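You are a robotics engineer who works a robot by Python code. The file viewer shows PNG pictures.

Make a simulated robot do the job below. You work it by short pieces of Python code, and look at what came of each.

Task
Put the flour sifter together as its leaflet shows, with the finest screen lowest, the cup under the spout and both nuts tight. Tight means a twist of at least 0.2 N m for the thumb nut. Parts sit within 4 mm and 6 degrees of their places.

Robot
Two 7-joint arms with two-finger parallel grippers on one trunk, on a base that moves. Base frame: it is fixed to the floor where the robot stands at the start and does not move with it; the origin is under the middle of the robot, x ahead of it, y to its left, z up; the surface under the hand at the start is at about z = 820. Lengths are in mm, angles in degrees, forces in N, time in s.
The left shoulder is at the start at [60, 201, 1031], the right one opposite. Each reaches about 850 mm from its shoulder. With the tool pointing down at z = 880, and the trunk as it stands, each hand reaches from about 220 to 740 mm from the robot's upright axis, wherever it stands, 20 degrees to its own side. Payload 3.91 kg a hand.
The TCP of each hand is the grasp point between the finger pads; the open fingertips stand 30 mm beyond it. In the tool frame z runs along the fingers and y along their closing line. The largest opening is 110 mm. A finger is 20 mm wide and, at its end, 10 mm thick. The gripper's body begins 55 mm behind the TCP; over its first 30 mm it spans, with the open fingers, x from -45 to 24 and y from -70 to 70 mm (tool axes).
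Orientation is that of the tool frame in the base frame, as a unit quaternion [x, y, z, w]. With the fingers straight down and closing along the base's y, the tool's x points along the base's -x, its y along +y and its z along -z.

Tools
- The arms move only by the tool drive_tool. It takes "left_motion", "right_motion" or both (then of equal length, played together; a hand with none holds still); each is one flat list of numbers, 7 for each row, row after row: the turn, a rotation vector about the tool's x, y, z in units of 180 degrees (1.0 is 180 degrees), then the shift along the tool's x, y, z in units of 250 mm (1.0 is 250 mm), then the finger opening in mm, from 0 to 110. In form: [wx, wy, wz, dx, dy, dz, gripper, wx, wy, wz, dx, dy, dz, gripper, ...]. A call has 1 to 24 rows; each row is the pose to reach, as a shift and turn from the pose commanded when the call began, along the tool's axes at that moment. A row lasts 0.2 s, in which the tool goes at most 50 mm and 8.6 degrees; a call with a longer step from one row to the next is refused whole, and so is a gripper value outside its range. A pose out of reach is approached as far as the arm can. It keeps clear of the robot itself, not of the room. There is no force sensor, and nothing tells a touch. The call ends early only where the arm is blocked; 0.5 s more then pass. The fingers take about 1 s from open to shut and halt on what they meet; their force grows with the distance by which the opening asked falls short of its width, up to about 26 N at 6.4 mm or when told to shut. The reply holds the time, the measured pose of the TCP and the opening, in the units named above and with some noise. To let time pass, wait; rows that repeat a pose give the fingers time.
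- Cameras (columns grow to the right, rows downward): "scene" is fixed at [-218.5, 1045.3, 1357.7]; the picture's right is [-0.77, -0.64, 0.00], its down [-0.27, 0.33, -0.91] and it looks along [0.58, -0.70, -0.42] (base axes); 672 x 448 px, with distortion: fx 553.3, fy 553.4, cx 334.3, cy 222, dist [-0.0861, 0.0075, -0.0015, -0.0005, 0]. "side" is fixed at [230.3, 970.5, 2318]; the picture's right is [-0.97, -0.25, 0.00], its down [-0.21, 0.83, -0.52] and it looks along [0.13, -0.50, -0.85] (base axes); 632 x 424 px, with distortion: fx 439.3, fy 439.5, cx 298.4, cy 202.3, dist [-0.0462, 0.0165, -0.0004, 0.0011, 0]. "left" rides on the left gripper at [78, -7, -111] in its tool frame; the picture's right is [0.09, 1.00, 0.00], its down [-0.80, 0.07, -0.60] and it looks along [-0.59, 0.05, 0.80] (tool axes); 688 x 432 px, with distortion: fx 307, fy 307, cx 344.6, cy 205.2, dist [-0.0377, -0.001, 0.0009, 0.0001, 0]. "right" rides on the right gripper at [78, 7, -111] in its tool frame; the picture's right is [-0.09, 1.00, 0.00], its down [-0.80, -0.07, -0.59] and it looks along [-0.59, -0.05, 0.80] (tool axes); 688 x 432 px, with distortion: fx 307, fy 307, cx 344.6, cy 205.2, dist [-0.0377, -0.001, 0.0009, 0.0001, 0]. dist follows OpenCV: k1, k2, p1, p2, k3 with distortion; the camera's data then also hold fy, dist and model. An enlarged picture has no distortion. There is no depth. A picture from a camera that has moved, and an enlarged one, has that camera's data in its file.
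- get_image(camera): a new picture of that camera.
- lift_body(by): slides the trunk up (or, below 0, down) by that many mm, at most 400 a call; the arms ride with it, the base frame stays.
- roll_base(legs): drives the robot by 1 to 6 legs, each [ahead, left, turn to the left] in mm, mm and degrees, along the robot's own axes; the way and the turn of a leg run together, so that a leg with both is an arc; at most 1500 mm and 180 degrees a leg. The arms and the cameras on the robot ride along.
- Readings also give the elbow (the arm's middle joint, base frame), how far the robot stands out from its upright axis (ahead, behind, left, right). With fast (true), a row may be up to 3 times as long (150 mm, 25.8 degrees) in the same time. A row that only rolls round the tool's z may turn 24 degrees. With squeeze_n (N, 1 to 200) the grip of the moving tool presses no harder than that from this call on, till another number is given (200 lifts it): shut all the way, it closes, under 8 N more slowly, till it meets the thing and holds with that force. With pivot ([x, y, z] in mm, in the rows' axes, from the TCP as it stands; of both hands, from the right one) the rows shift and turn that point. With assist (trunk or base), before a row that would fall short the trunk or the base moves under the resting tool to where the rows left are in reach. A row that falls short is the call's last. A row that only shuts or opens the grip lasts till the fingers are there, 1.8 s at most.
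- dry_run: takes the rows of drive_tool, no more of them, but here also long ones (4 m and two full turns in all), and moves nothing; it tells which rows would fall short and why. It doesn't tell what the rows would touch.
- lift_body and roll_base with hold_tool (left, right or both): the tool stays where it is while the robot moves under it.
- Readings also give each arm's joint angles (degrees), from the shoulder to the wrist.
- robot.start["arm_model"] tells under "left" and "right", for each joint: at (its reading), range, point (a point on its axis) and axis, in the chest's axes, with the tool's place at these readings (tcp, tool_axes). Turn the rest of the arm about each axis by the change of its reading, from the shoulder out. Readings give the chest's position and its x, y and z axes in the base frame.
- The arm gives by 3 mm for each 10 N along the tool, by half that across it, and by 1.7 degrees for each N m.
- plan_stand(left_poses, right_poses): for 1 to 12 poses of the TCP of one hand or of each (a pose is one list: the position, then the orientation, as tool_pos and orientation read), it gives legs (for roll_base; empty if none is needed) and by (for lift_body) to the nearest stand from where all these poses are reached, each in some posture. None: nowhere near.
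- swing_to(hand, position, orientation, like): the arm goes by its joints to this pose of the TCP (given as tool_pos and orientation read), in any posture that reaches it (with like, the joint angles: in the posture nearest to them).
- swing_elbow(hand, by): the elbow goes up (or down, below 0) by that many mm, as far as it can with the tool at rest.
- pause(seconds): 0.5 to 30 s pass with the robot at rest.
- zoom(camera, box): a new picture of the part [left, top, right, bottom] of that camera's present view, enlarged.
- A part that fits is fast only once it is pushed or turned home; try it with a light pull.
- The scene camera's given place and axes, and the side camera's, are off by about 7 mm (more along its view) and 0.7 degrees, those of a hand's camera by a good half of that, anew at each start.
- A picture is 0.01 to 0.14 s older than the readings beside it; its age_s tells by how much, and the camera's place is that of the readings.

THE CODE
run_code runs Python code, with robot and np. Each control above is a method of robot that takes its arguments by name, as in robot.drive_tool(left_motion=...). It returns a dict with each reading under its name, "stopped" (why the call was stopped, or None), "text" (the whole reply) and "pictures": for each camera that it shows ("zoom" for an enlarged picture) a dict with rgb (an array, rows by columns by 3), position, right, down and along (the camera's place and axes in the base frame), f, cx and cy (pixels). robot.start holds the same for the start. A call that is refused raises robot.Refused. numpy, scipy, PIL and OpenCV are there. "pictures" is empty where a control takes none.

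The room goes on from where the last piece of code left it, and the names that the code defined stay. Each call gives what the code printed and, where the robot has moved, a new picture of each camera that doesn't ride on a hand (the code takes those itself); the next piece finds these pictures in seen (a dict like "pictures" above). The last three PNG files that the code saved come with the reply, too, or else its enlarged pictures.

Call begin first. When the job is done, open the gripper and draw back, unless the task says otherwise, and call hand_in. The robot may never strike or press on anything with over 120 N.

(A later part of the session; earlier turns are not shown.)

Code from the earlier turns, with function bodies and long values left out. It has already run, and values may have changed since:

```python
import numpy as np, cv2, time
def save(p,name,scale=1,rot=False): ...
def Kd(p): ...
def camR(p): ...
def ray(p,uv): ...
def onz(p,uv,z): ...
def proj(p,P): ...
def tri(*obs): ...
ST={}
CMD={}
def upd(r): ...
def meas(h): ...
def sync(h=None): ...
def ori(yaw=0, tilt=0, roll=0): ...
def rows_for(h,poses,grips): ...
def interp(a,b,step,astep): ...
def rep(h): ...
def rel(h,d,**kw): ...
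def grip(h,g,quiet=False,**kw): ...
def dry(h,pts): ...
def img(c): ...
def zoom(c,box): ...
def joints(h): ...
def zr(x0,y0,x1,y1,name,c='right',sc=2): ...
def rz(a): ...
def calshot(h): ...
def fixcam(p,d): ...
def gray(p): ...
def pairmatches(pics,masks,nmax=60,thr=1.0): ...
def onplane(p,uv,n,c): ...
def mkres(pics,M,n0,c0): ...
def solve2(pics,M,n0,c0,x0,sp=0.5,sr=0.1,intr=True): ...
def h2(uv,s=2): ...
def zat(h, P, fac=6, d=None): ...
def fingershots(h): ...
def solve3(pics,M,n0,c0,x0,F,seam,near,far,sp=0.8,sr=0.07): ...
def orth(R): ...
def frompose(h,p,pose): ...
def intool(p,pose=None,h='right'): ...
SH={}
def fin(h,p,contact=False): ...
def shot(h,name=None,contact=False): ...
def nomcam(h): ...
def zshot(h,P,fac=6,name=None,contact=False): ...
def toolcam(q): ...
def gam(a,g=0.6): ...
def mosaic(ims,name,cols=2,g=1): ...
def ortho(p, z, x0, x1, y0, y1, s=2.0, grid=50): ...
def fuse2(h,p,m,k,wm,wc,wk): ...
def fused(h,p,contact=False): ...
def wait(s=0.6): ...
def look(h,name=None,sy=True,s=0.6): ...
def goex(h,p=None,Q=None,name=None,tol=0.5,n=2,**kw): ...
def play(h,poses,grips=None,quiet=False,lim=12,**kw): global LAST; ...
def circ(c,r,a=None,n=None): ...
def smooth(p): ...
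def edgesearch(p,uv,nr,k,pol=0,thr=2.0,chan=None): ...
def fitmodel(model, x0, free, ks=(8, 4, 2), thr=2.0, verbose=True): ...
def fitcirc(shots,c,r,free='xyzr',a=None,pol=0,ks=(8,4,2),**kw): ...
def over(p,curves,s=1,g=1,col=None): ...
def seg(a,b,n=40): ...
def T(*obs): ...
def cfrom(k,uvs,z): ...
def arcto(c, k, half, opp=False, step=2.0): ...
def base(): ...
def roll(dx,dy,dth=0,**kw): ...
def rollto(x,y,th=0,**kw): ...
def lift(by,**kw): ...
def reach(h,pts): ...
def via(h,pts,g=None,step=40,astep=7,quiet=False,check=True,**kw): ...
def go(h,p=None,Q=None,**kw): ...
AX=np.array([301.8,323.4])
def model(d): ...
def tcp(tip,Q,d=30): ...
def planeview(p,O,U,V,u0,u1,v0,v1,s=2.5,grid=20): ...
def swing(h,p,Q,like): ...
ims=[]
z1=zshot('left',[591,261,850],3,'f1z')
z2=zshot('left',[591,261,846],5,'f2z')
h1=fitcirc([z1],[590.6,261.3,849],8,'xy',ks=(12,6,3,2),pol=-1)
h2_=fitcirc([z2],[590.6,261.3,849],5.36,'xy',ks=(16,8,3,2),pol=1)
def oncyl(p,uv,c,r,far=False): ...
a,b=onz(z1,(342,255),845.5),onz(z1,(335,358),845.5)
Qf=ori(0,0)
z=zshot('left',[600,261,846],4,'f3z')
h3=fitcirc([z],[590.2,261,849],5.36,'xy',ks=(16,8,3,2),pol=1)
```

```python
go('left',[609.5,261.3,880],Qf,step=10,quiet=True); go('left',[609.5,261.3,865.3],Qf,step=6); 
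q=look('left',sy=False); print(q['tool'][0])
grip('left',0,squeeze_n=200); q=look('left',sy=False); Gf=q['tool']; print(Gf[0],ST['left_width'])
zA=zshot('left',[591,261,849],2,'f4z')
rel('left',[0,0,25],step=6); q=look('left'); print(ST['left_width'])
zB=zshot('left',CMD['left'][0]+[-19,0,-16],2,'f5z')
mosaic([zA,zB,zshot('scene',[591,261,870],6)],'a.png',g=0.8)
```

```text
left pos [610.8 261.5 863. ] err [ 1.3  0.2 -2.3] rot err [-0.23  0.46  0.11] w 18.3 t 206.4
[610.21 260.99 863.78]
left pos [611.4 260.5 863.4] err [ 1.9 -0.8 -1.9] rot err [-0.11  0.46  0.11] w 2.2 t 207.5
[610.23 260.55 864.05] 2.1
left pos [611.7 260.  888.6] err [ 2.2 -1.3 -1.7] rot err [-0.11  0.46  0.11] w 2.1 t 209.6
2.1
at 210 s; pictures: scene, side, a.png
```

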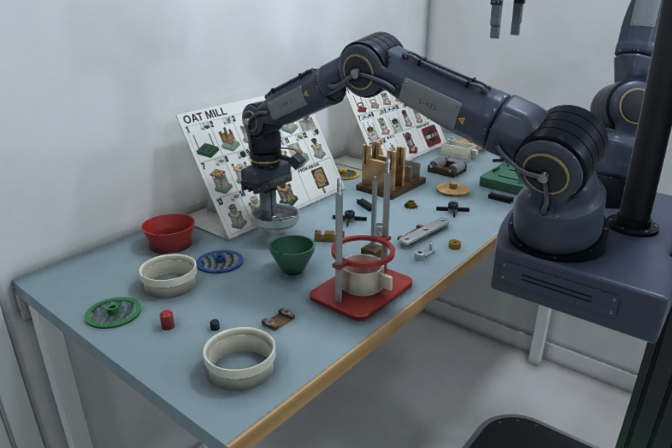

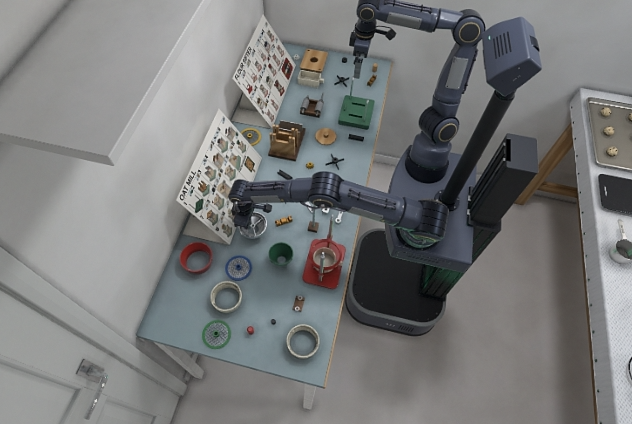

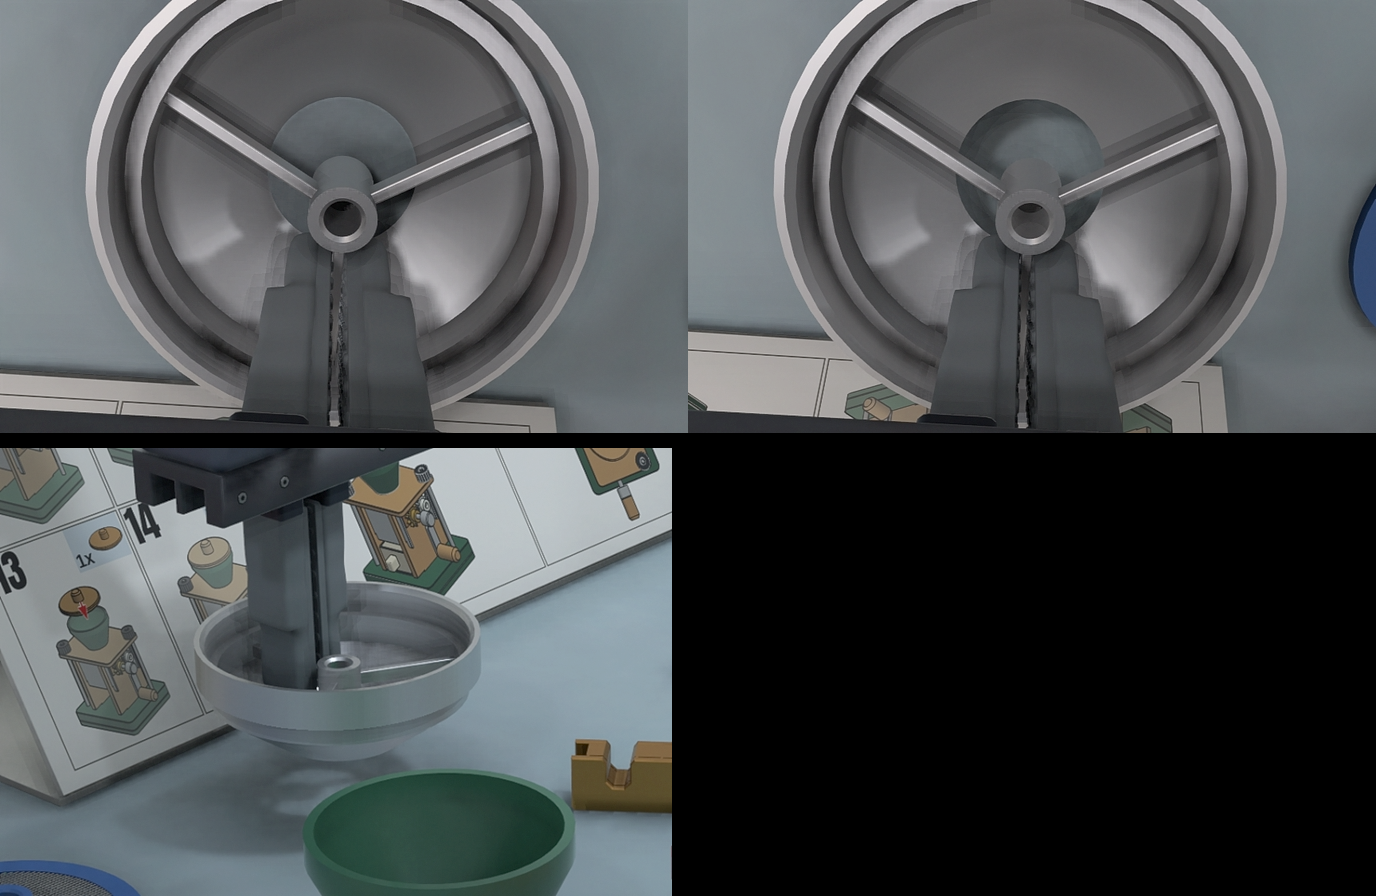

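```python
tc=toolcam(zB)
a=fitcirc([tc],[20.5,0,5.5],53.2,'xyz',a=np.r_[60:150:2.,210:300:2.],ks=(10,5,2),pol=-1)
b=fitcirc([tc],[20.5,0,15],8,'xyz',ks=(8,4,2),pol=-1)
b=fitcirc([tc],[b[0],b[1],15.0],8,'xy',ks=(8,4,2),pol=-1)
FH=np.r_[b[:2],15.]   # hub top in the tool frame
def tool_for(Pw,Pt,Q): return np.array(Pw,float)-Q.apply(Pt)
Pt=tool_for([301.5,323.6,1120],FH,Qf)
via('left',[([590,265,1000],Qf),([480,310,1135],Qf),(Pt,Qf)],step=30); 
goex('left',Pt,Qf,n=1); 
go('left',Pt-[0,0,150],Qf,step=15,quiet=True); look('left','f6'); joints('left')
z=zshot('left',[290,323,930],1.6,'f6z'); zs=zshot('scene',[302,323,960],4)
mosaic([over(z,[circ([301.8,323.4,911],58)],1,0.8),zs],'a.png')
```

```text
fit [19.63 -0.06  4.48 53.2 ] inl 80 / 90 med 0.16
fit [20.19 -0.13 15.09  8.  ] inl 115 / 120 med 0.09
fit [20.23 -0.13 15.    8.  ] inl 116 / 120 med 0.09
left pos [ 321.1  325.1 1133.9] err [-0.63  1.37 -1.1 ] rot err [ 0.11 -0.11 -0.46] w 2.1 t 213.8
left at [ 322.36  325.2  1135.22] err [0.63 1.46 0.22] [ 0.15 -0.02  0.14] w 2.1
left [-4.7, 20.0, -18.3, 119.2, -21.2, 38.9, 3.9] elbow [123.9, 336.8, 1431.8] chest [-51.7, 34.8, 1129.9]
at 219 s; pictures: scene, side, a.png
```

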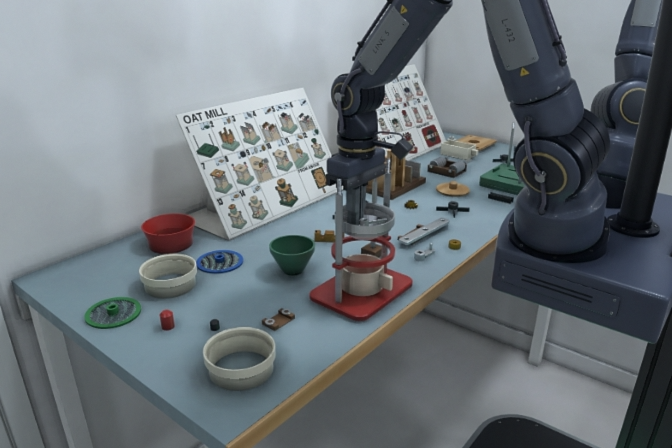

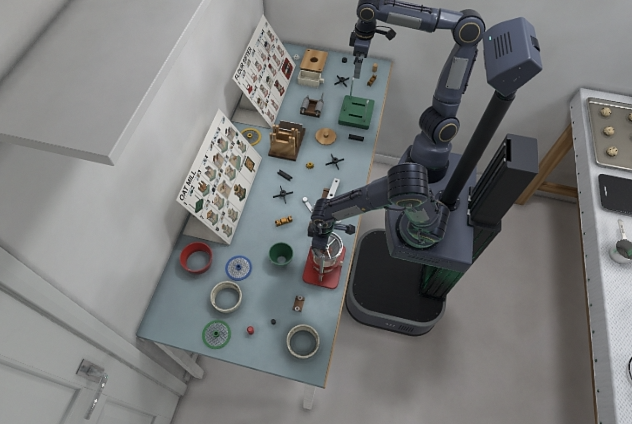

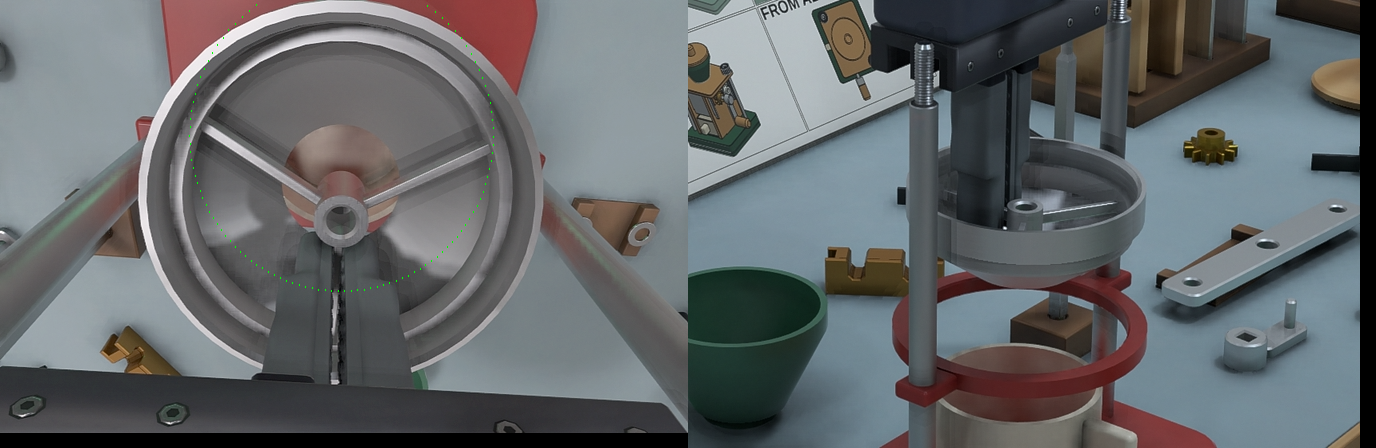

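```python
def sil(p,c,r,z0,z1,n=30):
    d=np.array(c[:2])-p['position'][:2];L=np.linalg.norm(d);d/=L;nn=np.array([-d[1],d[0]])
    s=r/L;out=[]
    for sg in(-1,1):
        e=np.array(c[:2])+r*(sg*nn*np.sqrt(1-s*s)-d*s);out.append(seg([*e,z0],[*e,z1],n))
    return out
def posts(x): 
    u=rz(x[2]).apply([0,x[3],0])[:2];return [np.array(x[:2])+u,np.array(x[:2])-u]
# stand model: x,y,yaw,half spacing,post radius
def smodel(p,z0,z1,ring=None):
    def m(x):
        out=[(p,s,0) for c in posts(x) for s in sil(p,c,x[4],z0,z1)]
        if ring is not None: out.append((p,circ([x[0],x[1],911],58,ring),0))
        return out
    return m
for k in('c7z','v2z'):
    fitmodel(smodel(SH[k],930,1020,np.arange(0,360,4.)),[301.3,323.8,0,70,6],range(5),ks=(6,3,2))
for k in('v1z','v3z'):
    fitmodel(smodel(SH[k],930,1020,np.arange(0,360,4.)),[301.8,323.4,0,70,6],[0,1,2],ks=(4,2))
x=fitmodel(smodel(z,935,985),[301.8,323.4,0,70,6],[0,1],ks=(8,4,2))
print(CMD['left'][0]+CMD['left'][1].apply(FH))
save(over(z,[m[1] for m in smodel(z,935,985)(x)],1,0.8),'a.png')
```

```text
fit [300.85 324.21  -0.09  70.28   5.97] inl 189 / 210 med 0.09
fit [301.8  323.2   -0.2   70.19   5.89] inl 170 / 210 med 0.10
fit [301.97 323.46  -0.21  70.     6.  ] inl 175 / 210 med 0.11
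fit [301.56 323.55  -0.05  70.     6.  ] inl 174 / 210 med 0.10
fit [301.18 323.89   0.    70.     6.  ] inl 96 / 120 med 0.19
[300.05 323.18 969.21]
at 219 s; pictures: a.png
```

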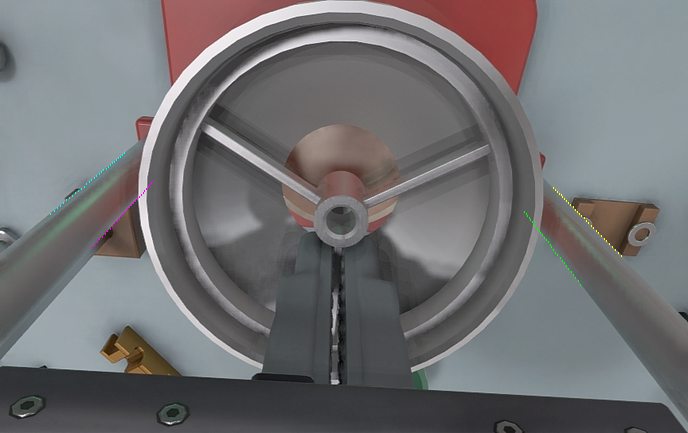

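```python
SP=[301.8,323.4,-0.12,70.2,6]
def relocate(h,z0,z1,fac=1.6,P=None,show=None):
    # measures the stand in the hand's picture and shifts CMD so that the stand is at its nominal place
    look(h); z=zshot(h,[290,323,z0] if P is None else P,fac)
    x=fitmodel(smodel(z,z0,z1),SP,[0,1],ks=(10,5,3,2))
    d=np.r_[np.array(SP[:2])-x[:2],0]
    CMD[h]=(z['tool'][0]+d,z['tool'][1]); z['position']=z['position']+d; z['tool']=CMD[h]
    return z
rel('left',[1.1,0.7,-25],step=8,quiet=True)
z=relocate('left',935,985); hub=CMD['left'][0]+CMD['left'][1].apply(FH); print(hub)
go('left',tool_for([*AX,923],FH,Qf),Qf,step=6,quiet=True)
z=relocate('left',930,975); hub=CMD['left'][0]+CMD['left'][1].apply(FH); print(hub)
zs=zshot('scene',[302,323,920],6)
mosaic([over(z,[m[1] for m in smodel(z,930,975)(SP)],1,0.8),gam(zs['rgb'],0.8)],'a.png')
```

```text
fit [302.13 324.45  -0.12  70.2    6.  ] inl 101 / 120 med 0.10
[302.1  322.19 944.13]
fit [300.85 323.84  -0.12  70.2    6.  ] inl 87 / 120 med 0.08
[301.64 322.83 921.38]
at 223 s; pictures: scene, side, a.png
```

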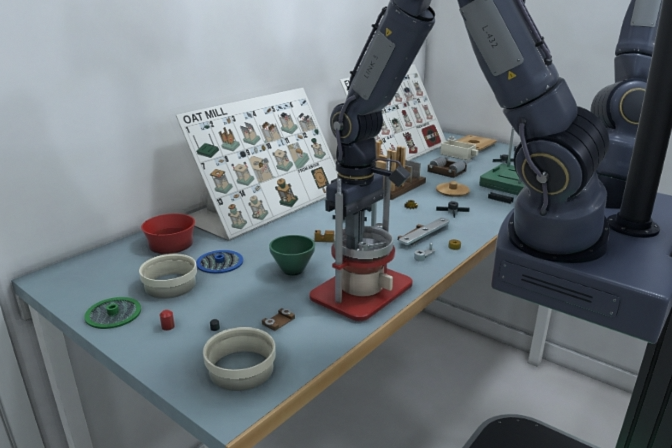

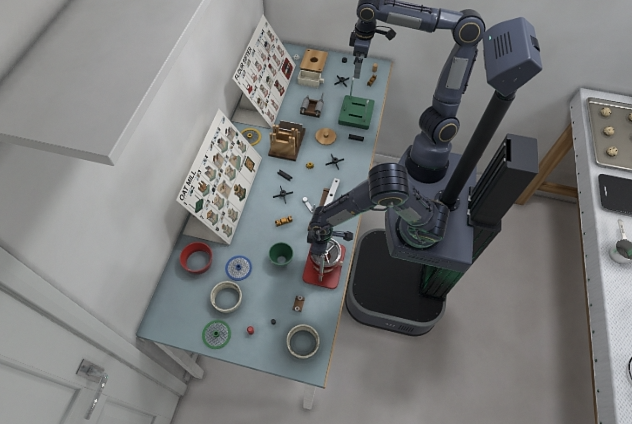

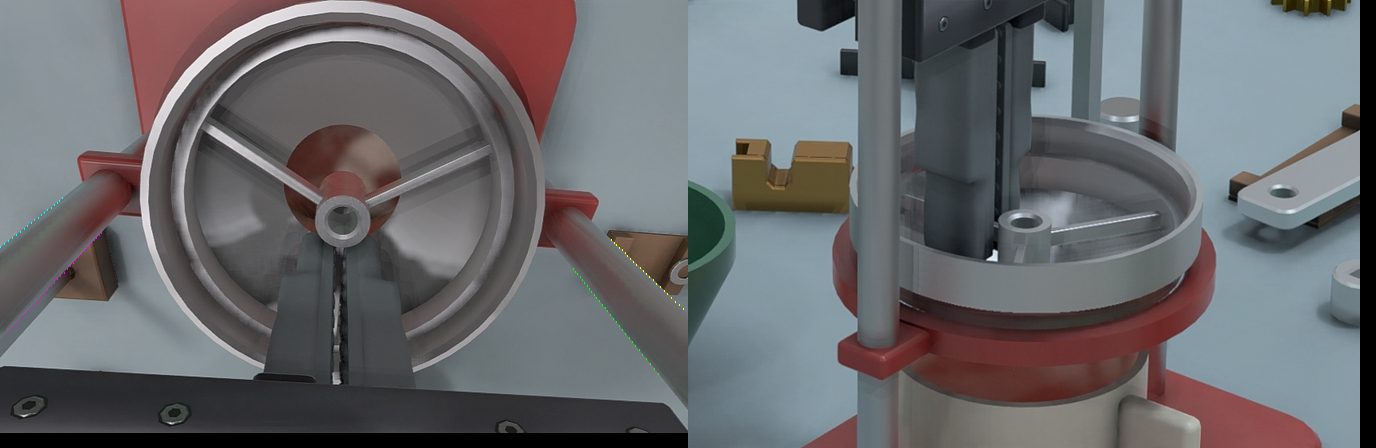

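```python
rel('left',[0.1,0.5,-5.5],step=2); wait(); zs=zshot('scene',[302,323,920],6)
grip('left',14); wait()
rel('left',[0,0,45],step=10,quiet=True)
go('left',[310,323.4,1000],Qf,g=60,step=15,quiet=True)
z=relocate('left',925,1000,2,[300,323,920]); SH['f7']=z
hb=fitcirc([z],[*AX,915.7],8,'xy',ks=(8,4,2),pol=-1)
rim=fitcirc([z],[*AX,926],53.2,'xyz',ks=(8,4,2),pol=-1)
mosaic([zs,zshot('scene',[302,323,920],6),over(z,[circ(hb[:3],8),circ(rim[:3],53.2)])],'a.png',g=0.8)
```

```text
left pos [321.8 324.7 933. ] err [-0.19  1.21  2.16] rot err [-0.04  0.13 -0.53] w 2.1 t 223.5
left pos [322.8 325.2 932.9] err [0.81 1.71 2.06] rot err [-0.04  0.24 -0.53] w 14.3 t 224.9
fit [301.61 323.04  -0.12  70.2    6.  ] inl 115 / 120 med 0.18
fit [301.8  325.01 915.7    8.  ] inl 118 / 120 med 0.16
fit [302.09 325.07 926.32  53.2 ] inl 111 / 120 med 0.09
at 229 s; pictures: scene, side, a.png
```

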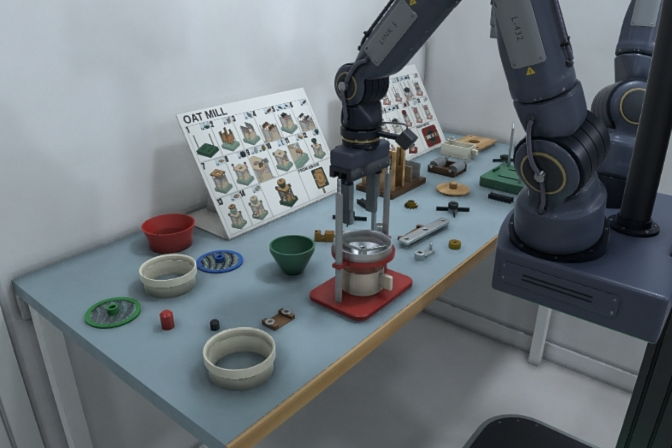

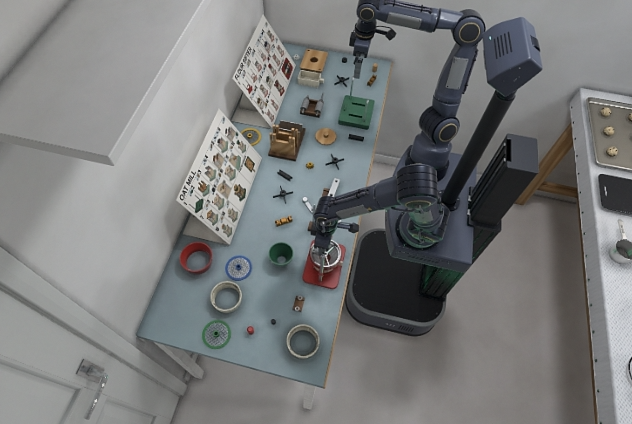

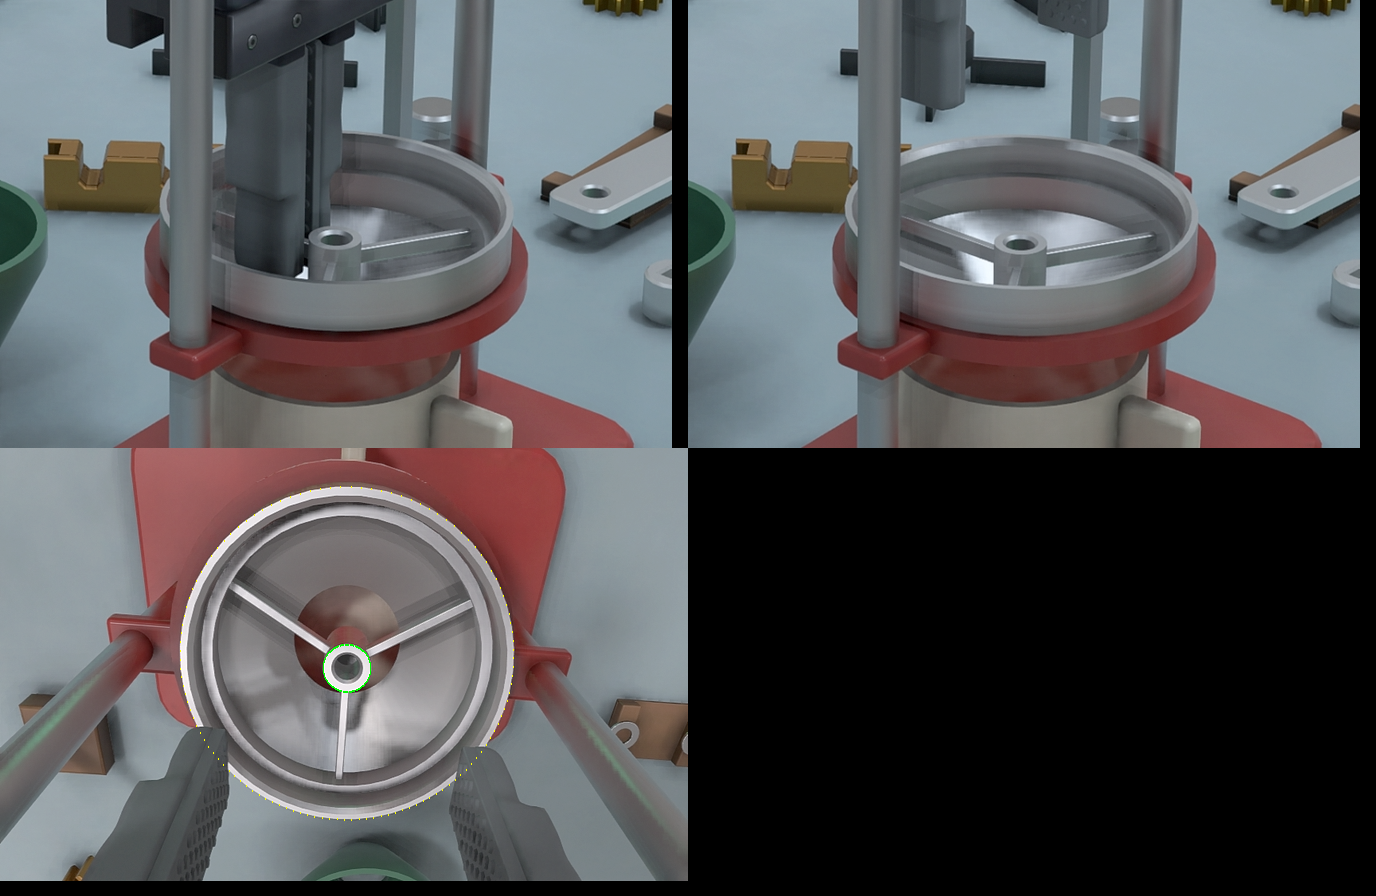

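```python
via('left',[([315,323.4,1120],Qf),([380,190,1120],Qf),([380,189,1050],Qf)],g=40,step=25,quiet=True)
look('left','sh1'); z1=zshot('left',[377,189,985],6,'sh1z'); z1b=zshot('left',[377,189,880],2.5,'sh1b')
zs=zshot('scene',[377,189,975],6,'sh1s'); zs2=zshot('scene',[377,189,860],6,'sh1t')
mosaic([z1,z1b,zs,zs2],'a.png',g=0.7)
```

```text
at 232 s; pictures: scene, side, a.png
```

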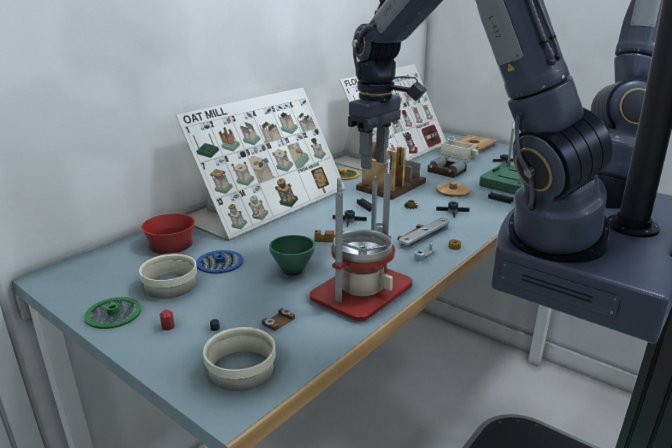

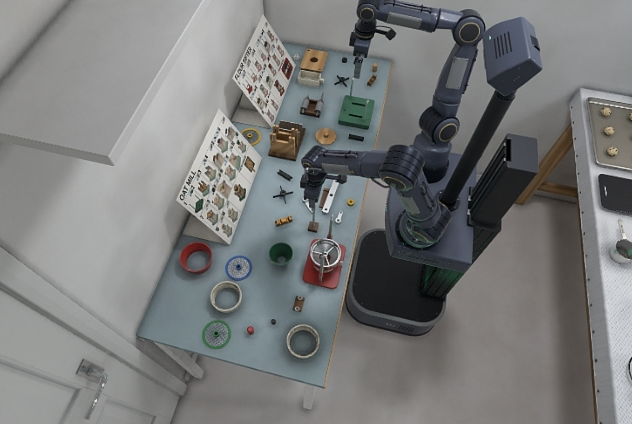

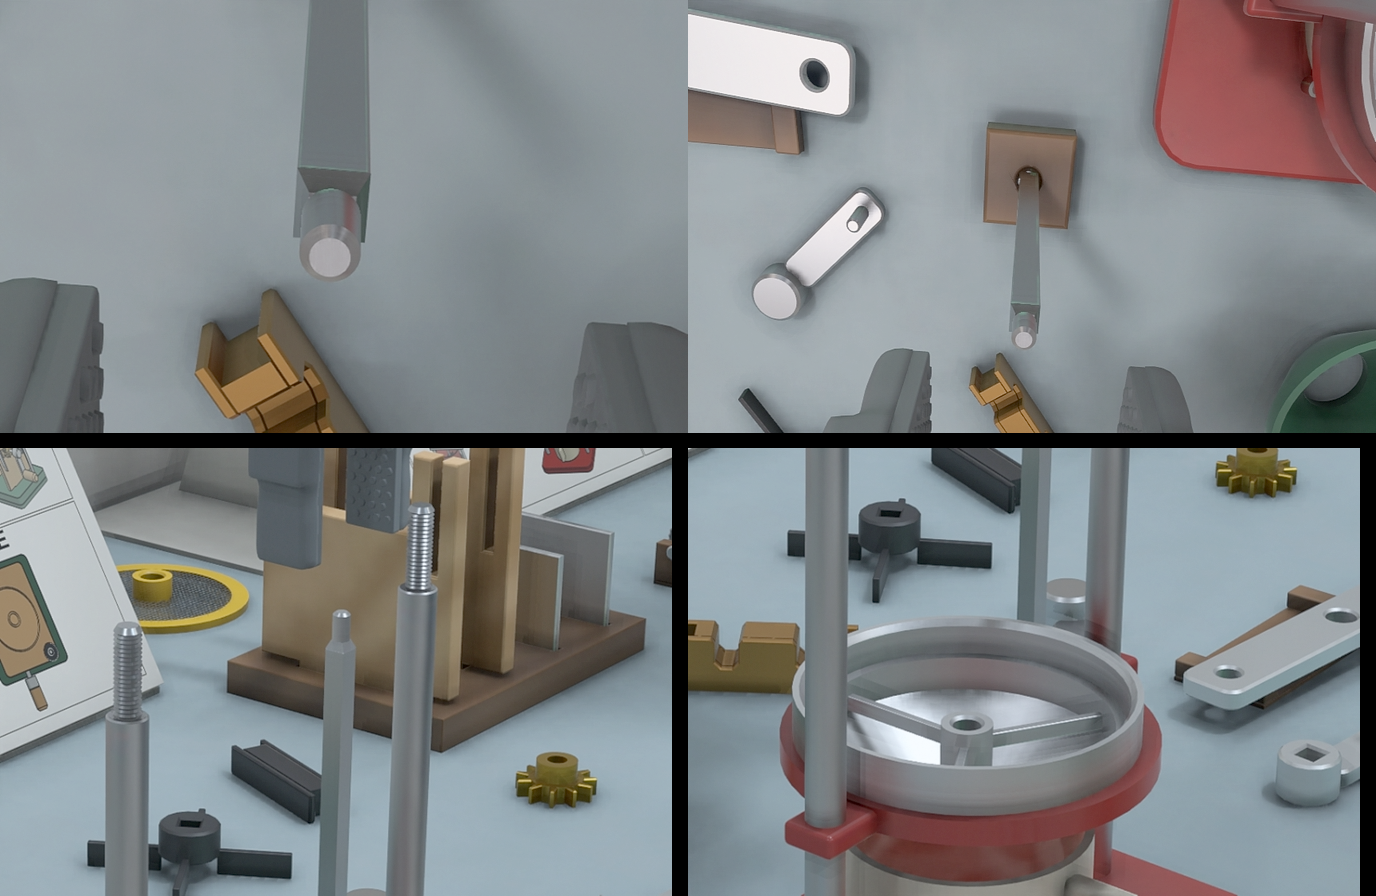

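```python
top,e=T(('sh1z',(329,257)),('sh1s',(341,165)),('v3z',(190,85)));print(top,e)
print('top by this view',onz(SH['sh1z'],(329,257),top[2]),'edge',onz(SH['sh1z'],np.array([(299,167),(370,173),(293,235),(365,241)]),top[2]-16))
print('hole',onz(SH['sh1b'],(341,181),840))
tp=onz(SH['sh1z'],(329,257),top[2])
go('left',[tp[0],tp[1],1000],Qf,g=26,step=15,quiet=True); goex('left',[tp[0],tp[1],top[2]-25],Qf,n=1,step=10)
z=zshot('left',[tp[0],tp[1],top[2]-50],3)
grip('left',0); look('left',sy=False); print(ST['left_width'])
z2=zshot('left',[tp[0],tp[1],top[2]-70],2.5)
mosaic([z,z2],'a.png',g=0.7)
```

```text
[375.17 187.03 995.97] [0.1, 0.2, 0.2]
top by this view [375.07 187.02 995.97] edge [[372.47 183.5  979.97]
 [372.5  190.86 979.97]
 [379.92 183.35 979.97]
 [379.95 190.99 979.97]]
hole [374.66 187.12 840.  ]
left at [376.35 187.43 970.16] err [ 1.28  0.42 -0.82] [ 0.15 -0.07  0.2 ] w 25.8
left pos [377.1 187.6 970.4] err [0.75 0.17 0.24] rot err [ 0.08  0.07 -0.09] w 7.2 t 237.1
7.2
at 238 s; pictures: scene, side, a.png
```

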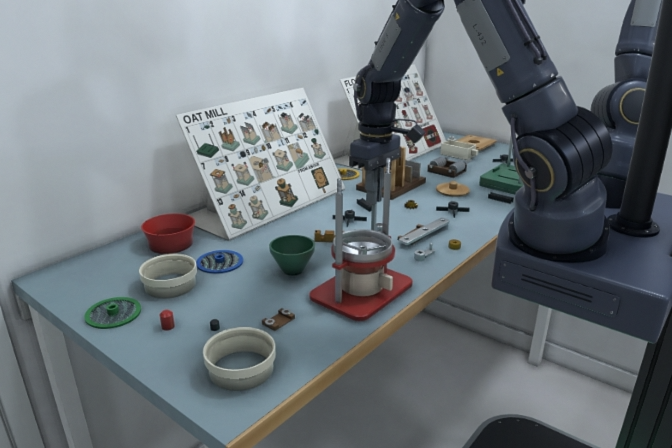

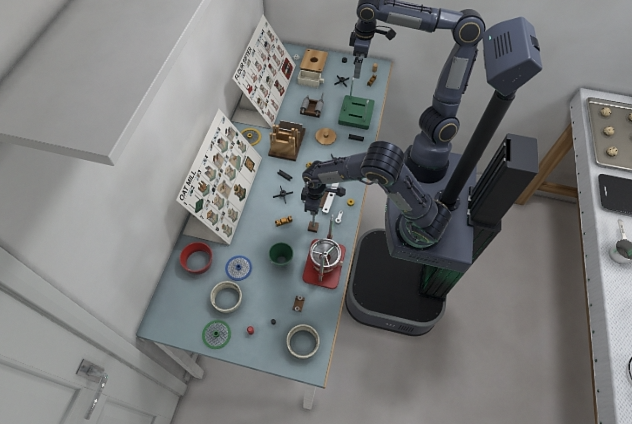

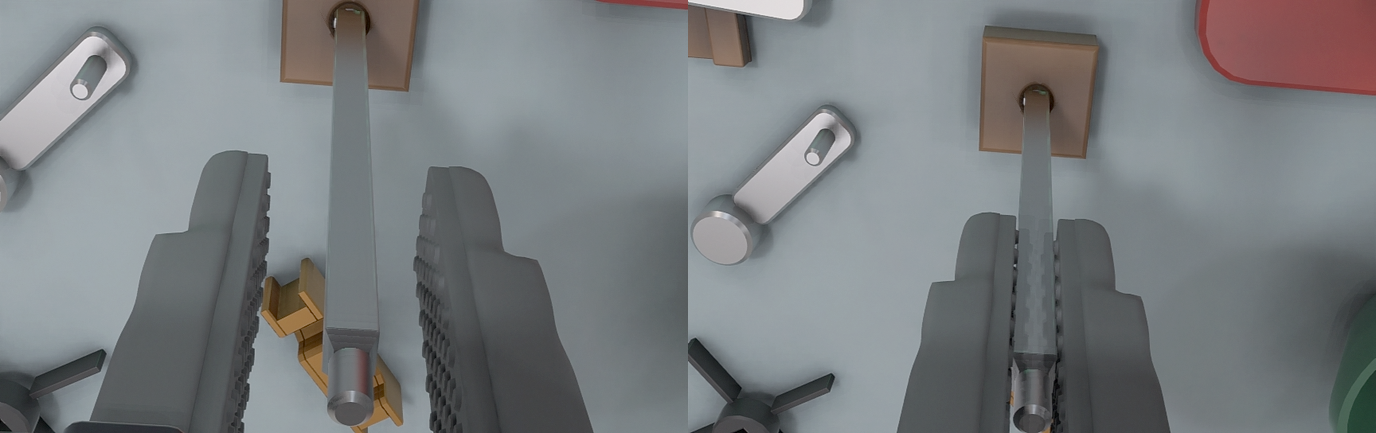

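```python
rel('left',[0,0,40],step=6,quiet=True)
via('left',[([380,187,1100],Qf),([420,200,1110],Qf),([420,323,1110],Qf)],step=25,quiet=True)
look('left','sh2'); t,Q=CMD['left']; zs=zshot('scene',t+[0,0,-135],6,'sh2s'); z=zshot('left',t+[0,0,-130],6,'sh2z')
mosaic([over(z,[t+[0,0,-150]],1,0.7),over(zs,[t+[0,0,-150],t+[0,0,-130]],1,0.7)],'a.png'); print(t)
```

```text
[ 421.88  322.27 1111.49]
at 243 s; pictures: scene, side, a.png
```

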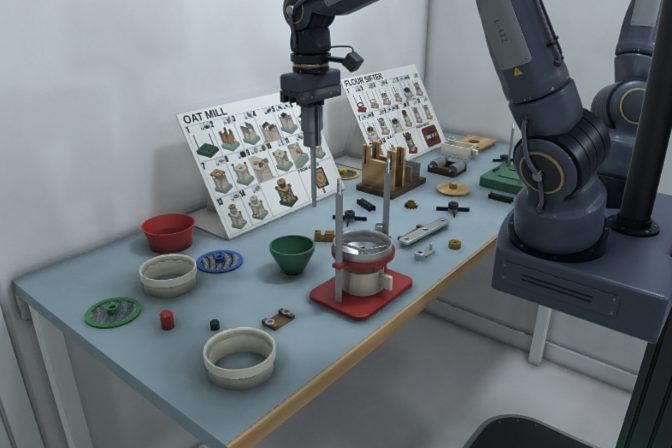

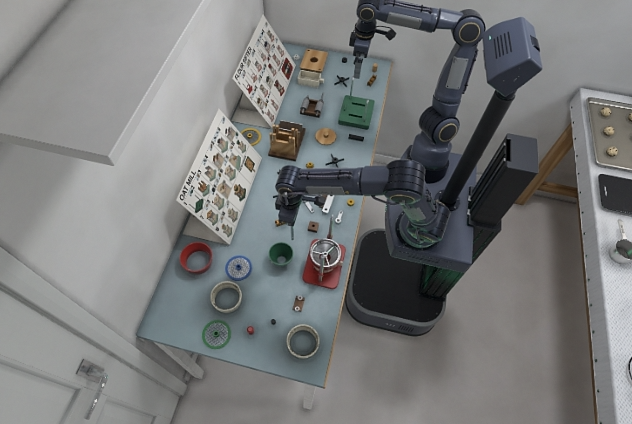

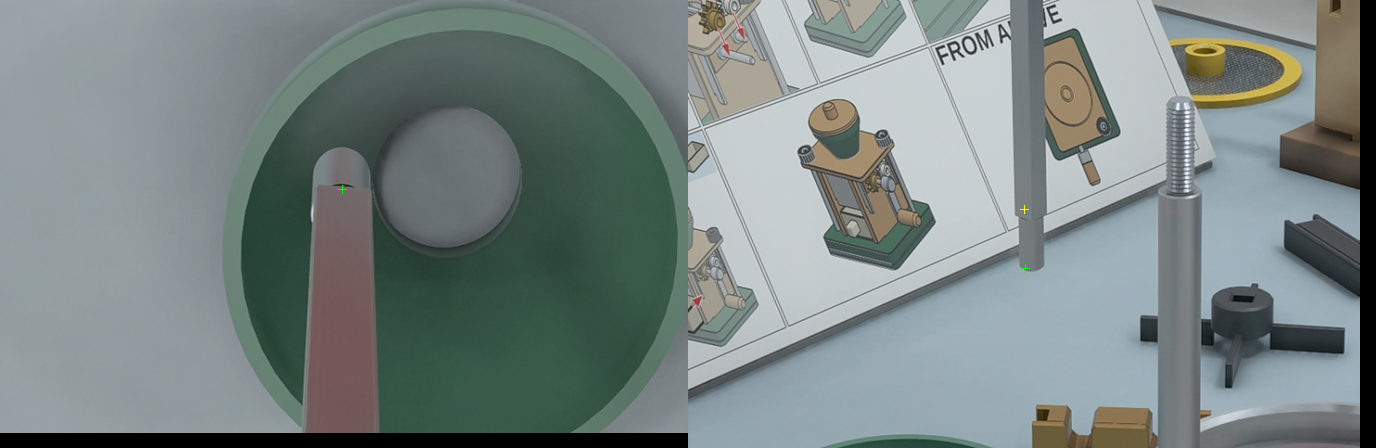

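```python
tc=toolcam(z)
f=fitcirc([tc],[1.3,0,148],4,'xy',a=np.arange(-70,71,5.),ks=(12,6,3)); SB=np.array([f[0],f[1],149.])
print('shoulder corners',onz(tc,np.array([(317,185),(372,188)]),131))
HUB=np.array([301.85,325.0,915.7])
via('left',[(tool_for([400,325,945],SB,Qf),Qf),(tool_for([HUB[0],HUB[1],945],SB,Qf),Qf),(tool_for(HUB+[0,0,14],SB,Qf),Qf)],step=20,quiet=True)
def shaftcheck():
    look('left'); z=zshot('left',HUB,6)
    hb=fitcirc([z],HUB,8,'xy',a=np.arange(50,311,3.),ks=(14,6,3),pol=-1)
    t,Q=z['tool']; b=t+Q.apply(SB); print('foot',b,'hub-foot',hb[:2]-b[:2])
    zs=zshot('scene',HUB+[0,0,10],6)
    mosaic([over(z,[circ(hb[:3],8),circ(b,4)],1,0.7),gam(zs['rgb'],0.8)],'a.png')
    return hb[:2]-b[:2],b
d,b=shaftcheck()
```

```text
fit [  1.36   0.05 148.     4.  ] inl 29 / 29 med 0.06
shoulder corners [[  4.91  -3.37 131.  ]
 [  5.09   3.86 131.  ]]
fit [301.66 326.22 915.7    8.  ] inl 87 / 87 med 0.06
foot [300.88 326.3  928.4 ] hub-foot [ 0.78 -0.08]
at 245 s; pictures: scene, side, a.png
```

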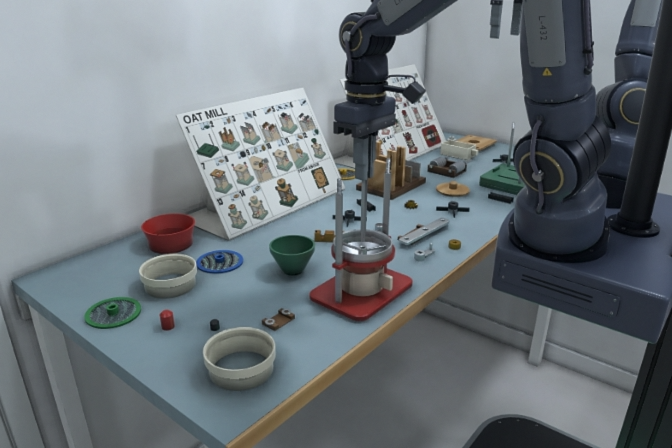

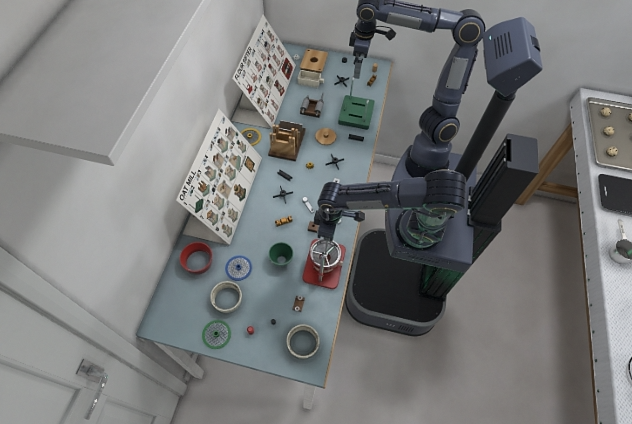

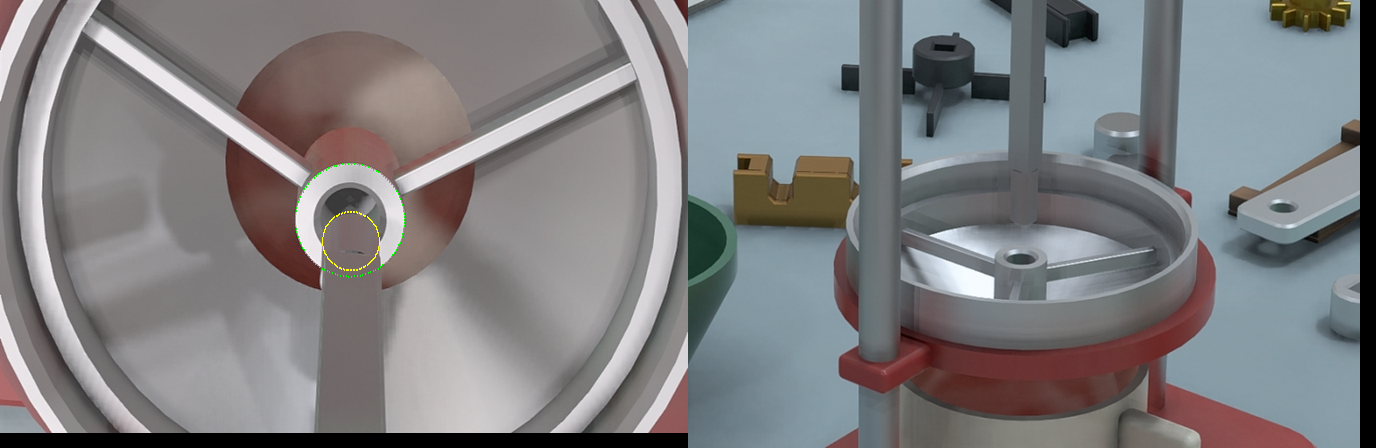

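```python
rel('left',[d[0],d[1],-9],step=4,quiet=True)
d,b=shaftcheck()
if np.linalg.norm(d)<1.3:
    rel('left',[d[0]*0.7,d[1]*0.7,-2],step=2,quiet=True)
    rel('left',[0,0,-10],step=2); wait(); rep('left')
    mosaic([zshot('left',HUB,6),zshot('scene',HUB+[0,0,10],6)],'b.png',g=0.8)
```

```text
fit [301.44 326.15 915.7    8.  ] inl 87 / 87 med 0.06
foot [302.09 327.21 918.95] hub-foot [-0.65 -1.06]
left pos [ 305.2  324.4 1056. ] err [ 2.39 -1.77  0.04] rot err [0.02 0.07 0.02] w 7.2 t 249.2
left pos [ 305.   325.  1056.7] err [ 2.19 -1.17  0.74] rot err [-0.33 -0.04 -0.1 ] w 7.2 t 249.8
at 250 s; pictures: scene, side, a.png, b.png
```

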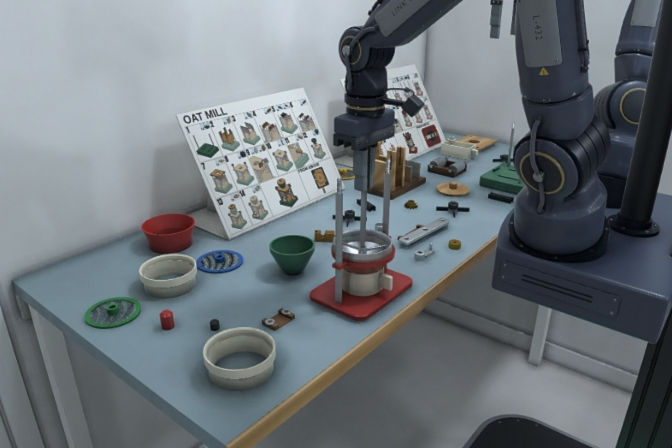

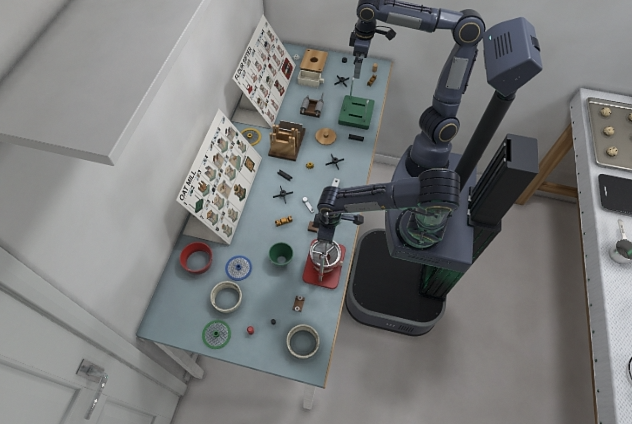

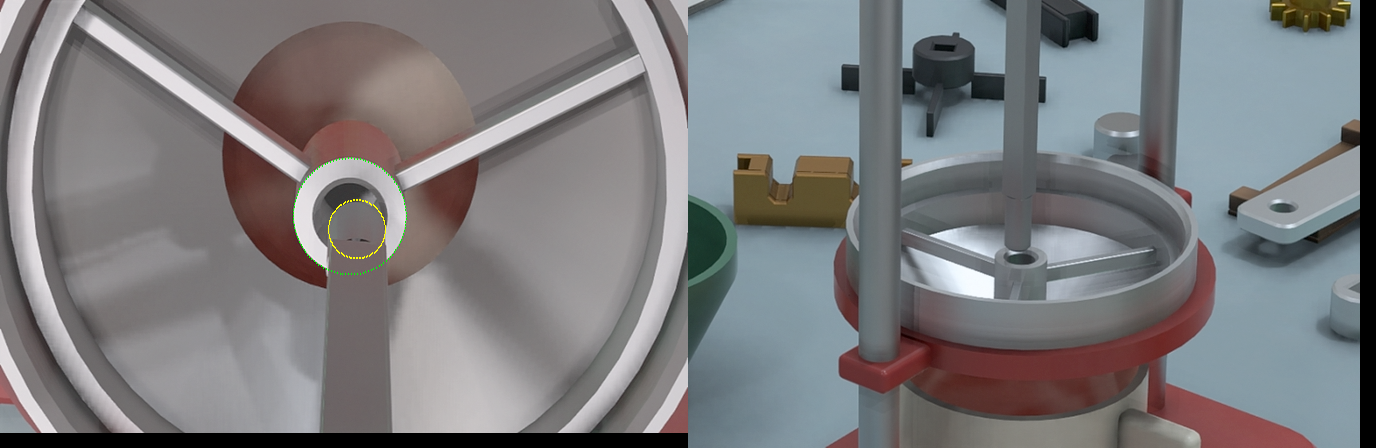

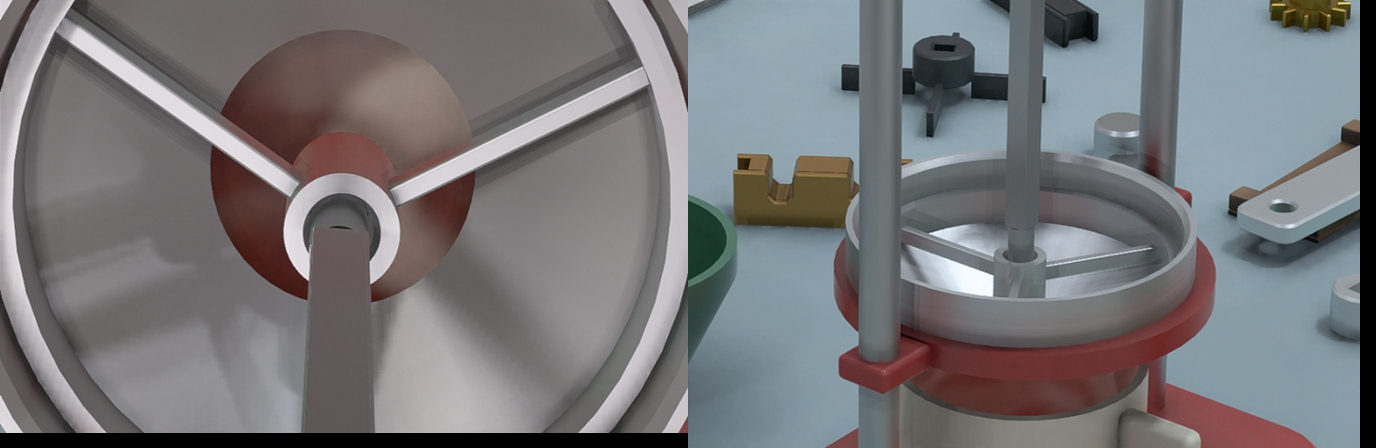

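```python
rel('left',[0,0,-6],step=2,quiet=True)
def stackcheck(r=53.2,zz=926.3,a=np.arange(0,360,3.),z0=935,z1=1000,fac=2):
    wait(); z=zshot('left',[300,323,zz+10],fac)
    x=fitmodel(smodel(z,z0,z1),SP,[0,1],ks=(10,5,3,2),verbose=False)
    rim=fitcirc([z],[x[0],x[1],zz],r,'xyz',a=a,ks=(8,4,2))
    print('off stand axis',rim[:2]-x[:2]); return rim[:2]-x[:2],z
d,z=stackcheck()
rel('left',[-d[0],-d[1],0],step=1,quiet=True)
d,z=stackcheck()
mosaic([z,zshot('scene',HUB+[0,0,10],6)],'b.png',g=0.8)
```

```text
fit [303.19 324.96 925.76  53.2 ] inl 100 / 120 med 0.09
off stand axis [1.44 0.66]
fit [302.51 324.17 924.94  53.2 ] inl 101 / 120 med 0.09
off stand axis [0.74 0.51]
at 252 s; pictures: scene, side, b.png
```

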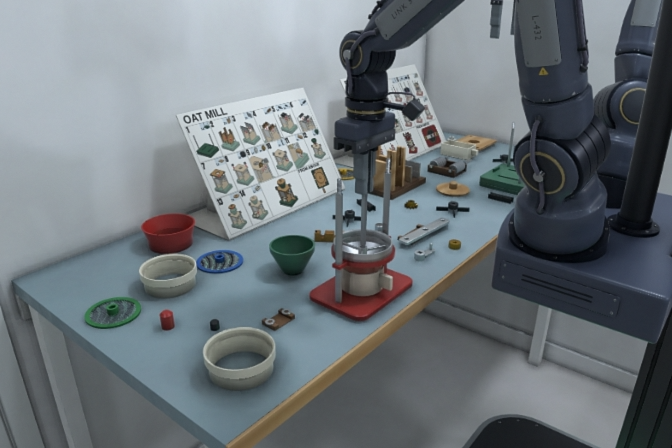

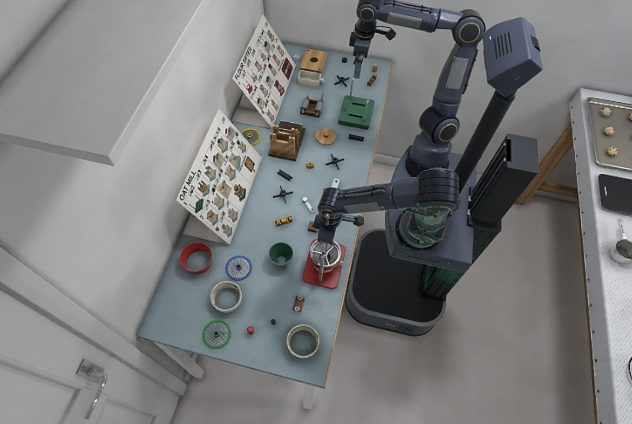

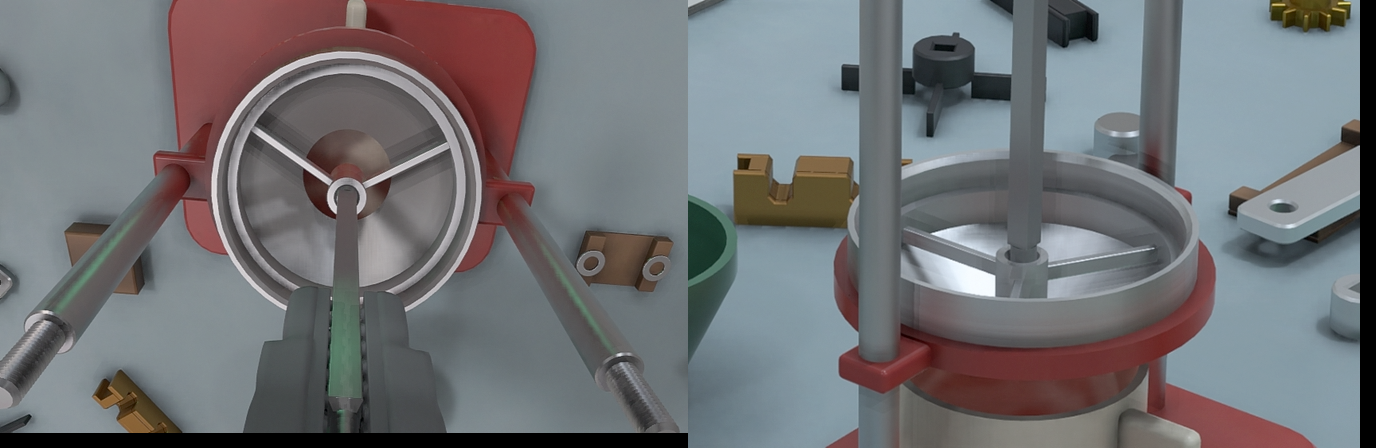

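```python
rel('left',[-0.5,-0.3,-2.2],step=1.2,quiet=True); wait()
grip('left',30); wait()
rel('left',[0,0,75],step=12,quiet=True)
z=relocate('left',935,1020,2,[300,323,1000]); SH['sh3']=z
zt=zshot('left',[302,323,1068],6,'sh3t'); zs=zshot('scene',[302,323,1050],6,'sh3s'); zs2=zshot('scene',[302,323,930],6)
mosaic([z,zt,over(zs,[seg([*AX,1000],[*AX,1072],10)]),zs2],'b.png',g=0.8)
```

```text
left pos [ 301.4  324.6 1048.1] err [ 0.53 -0.61  0.34] rot err [-0.21 -0.16 -0.21] w 30.0 t 254.4
fit [302.12 324.1   -0.12  70.2    6.  ] inl 104 / 120 med 0.16
at 258 s; pictures: scene, side, b.png
```

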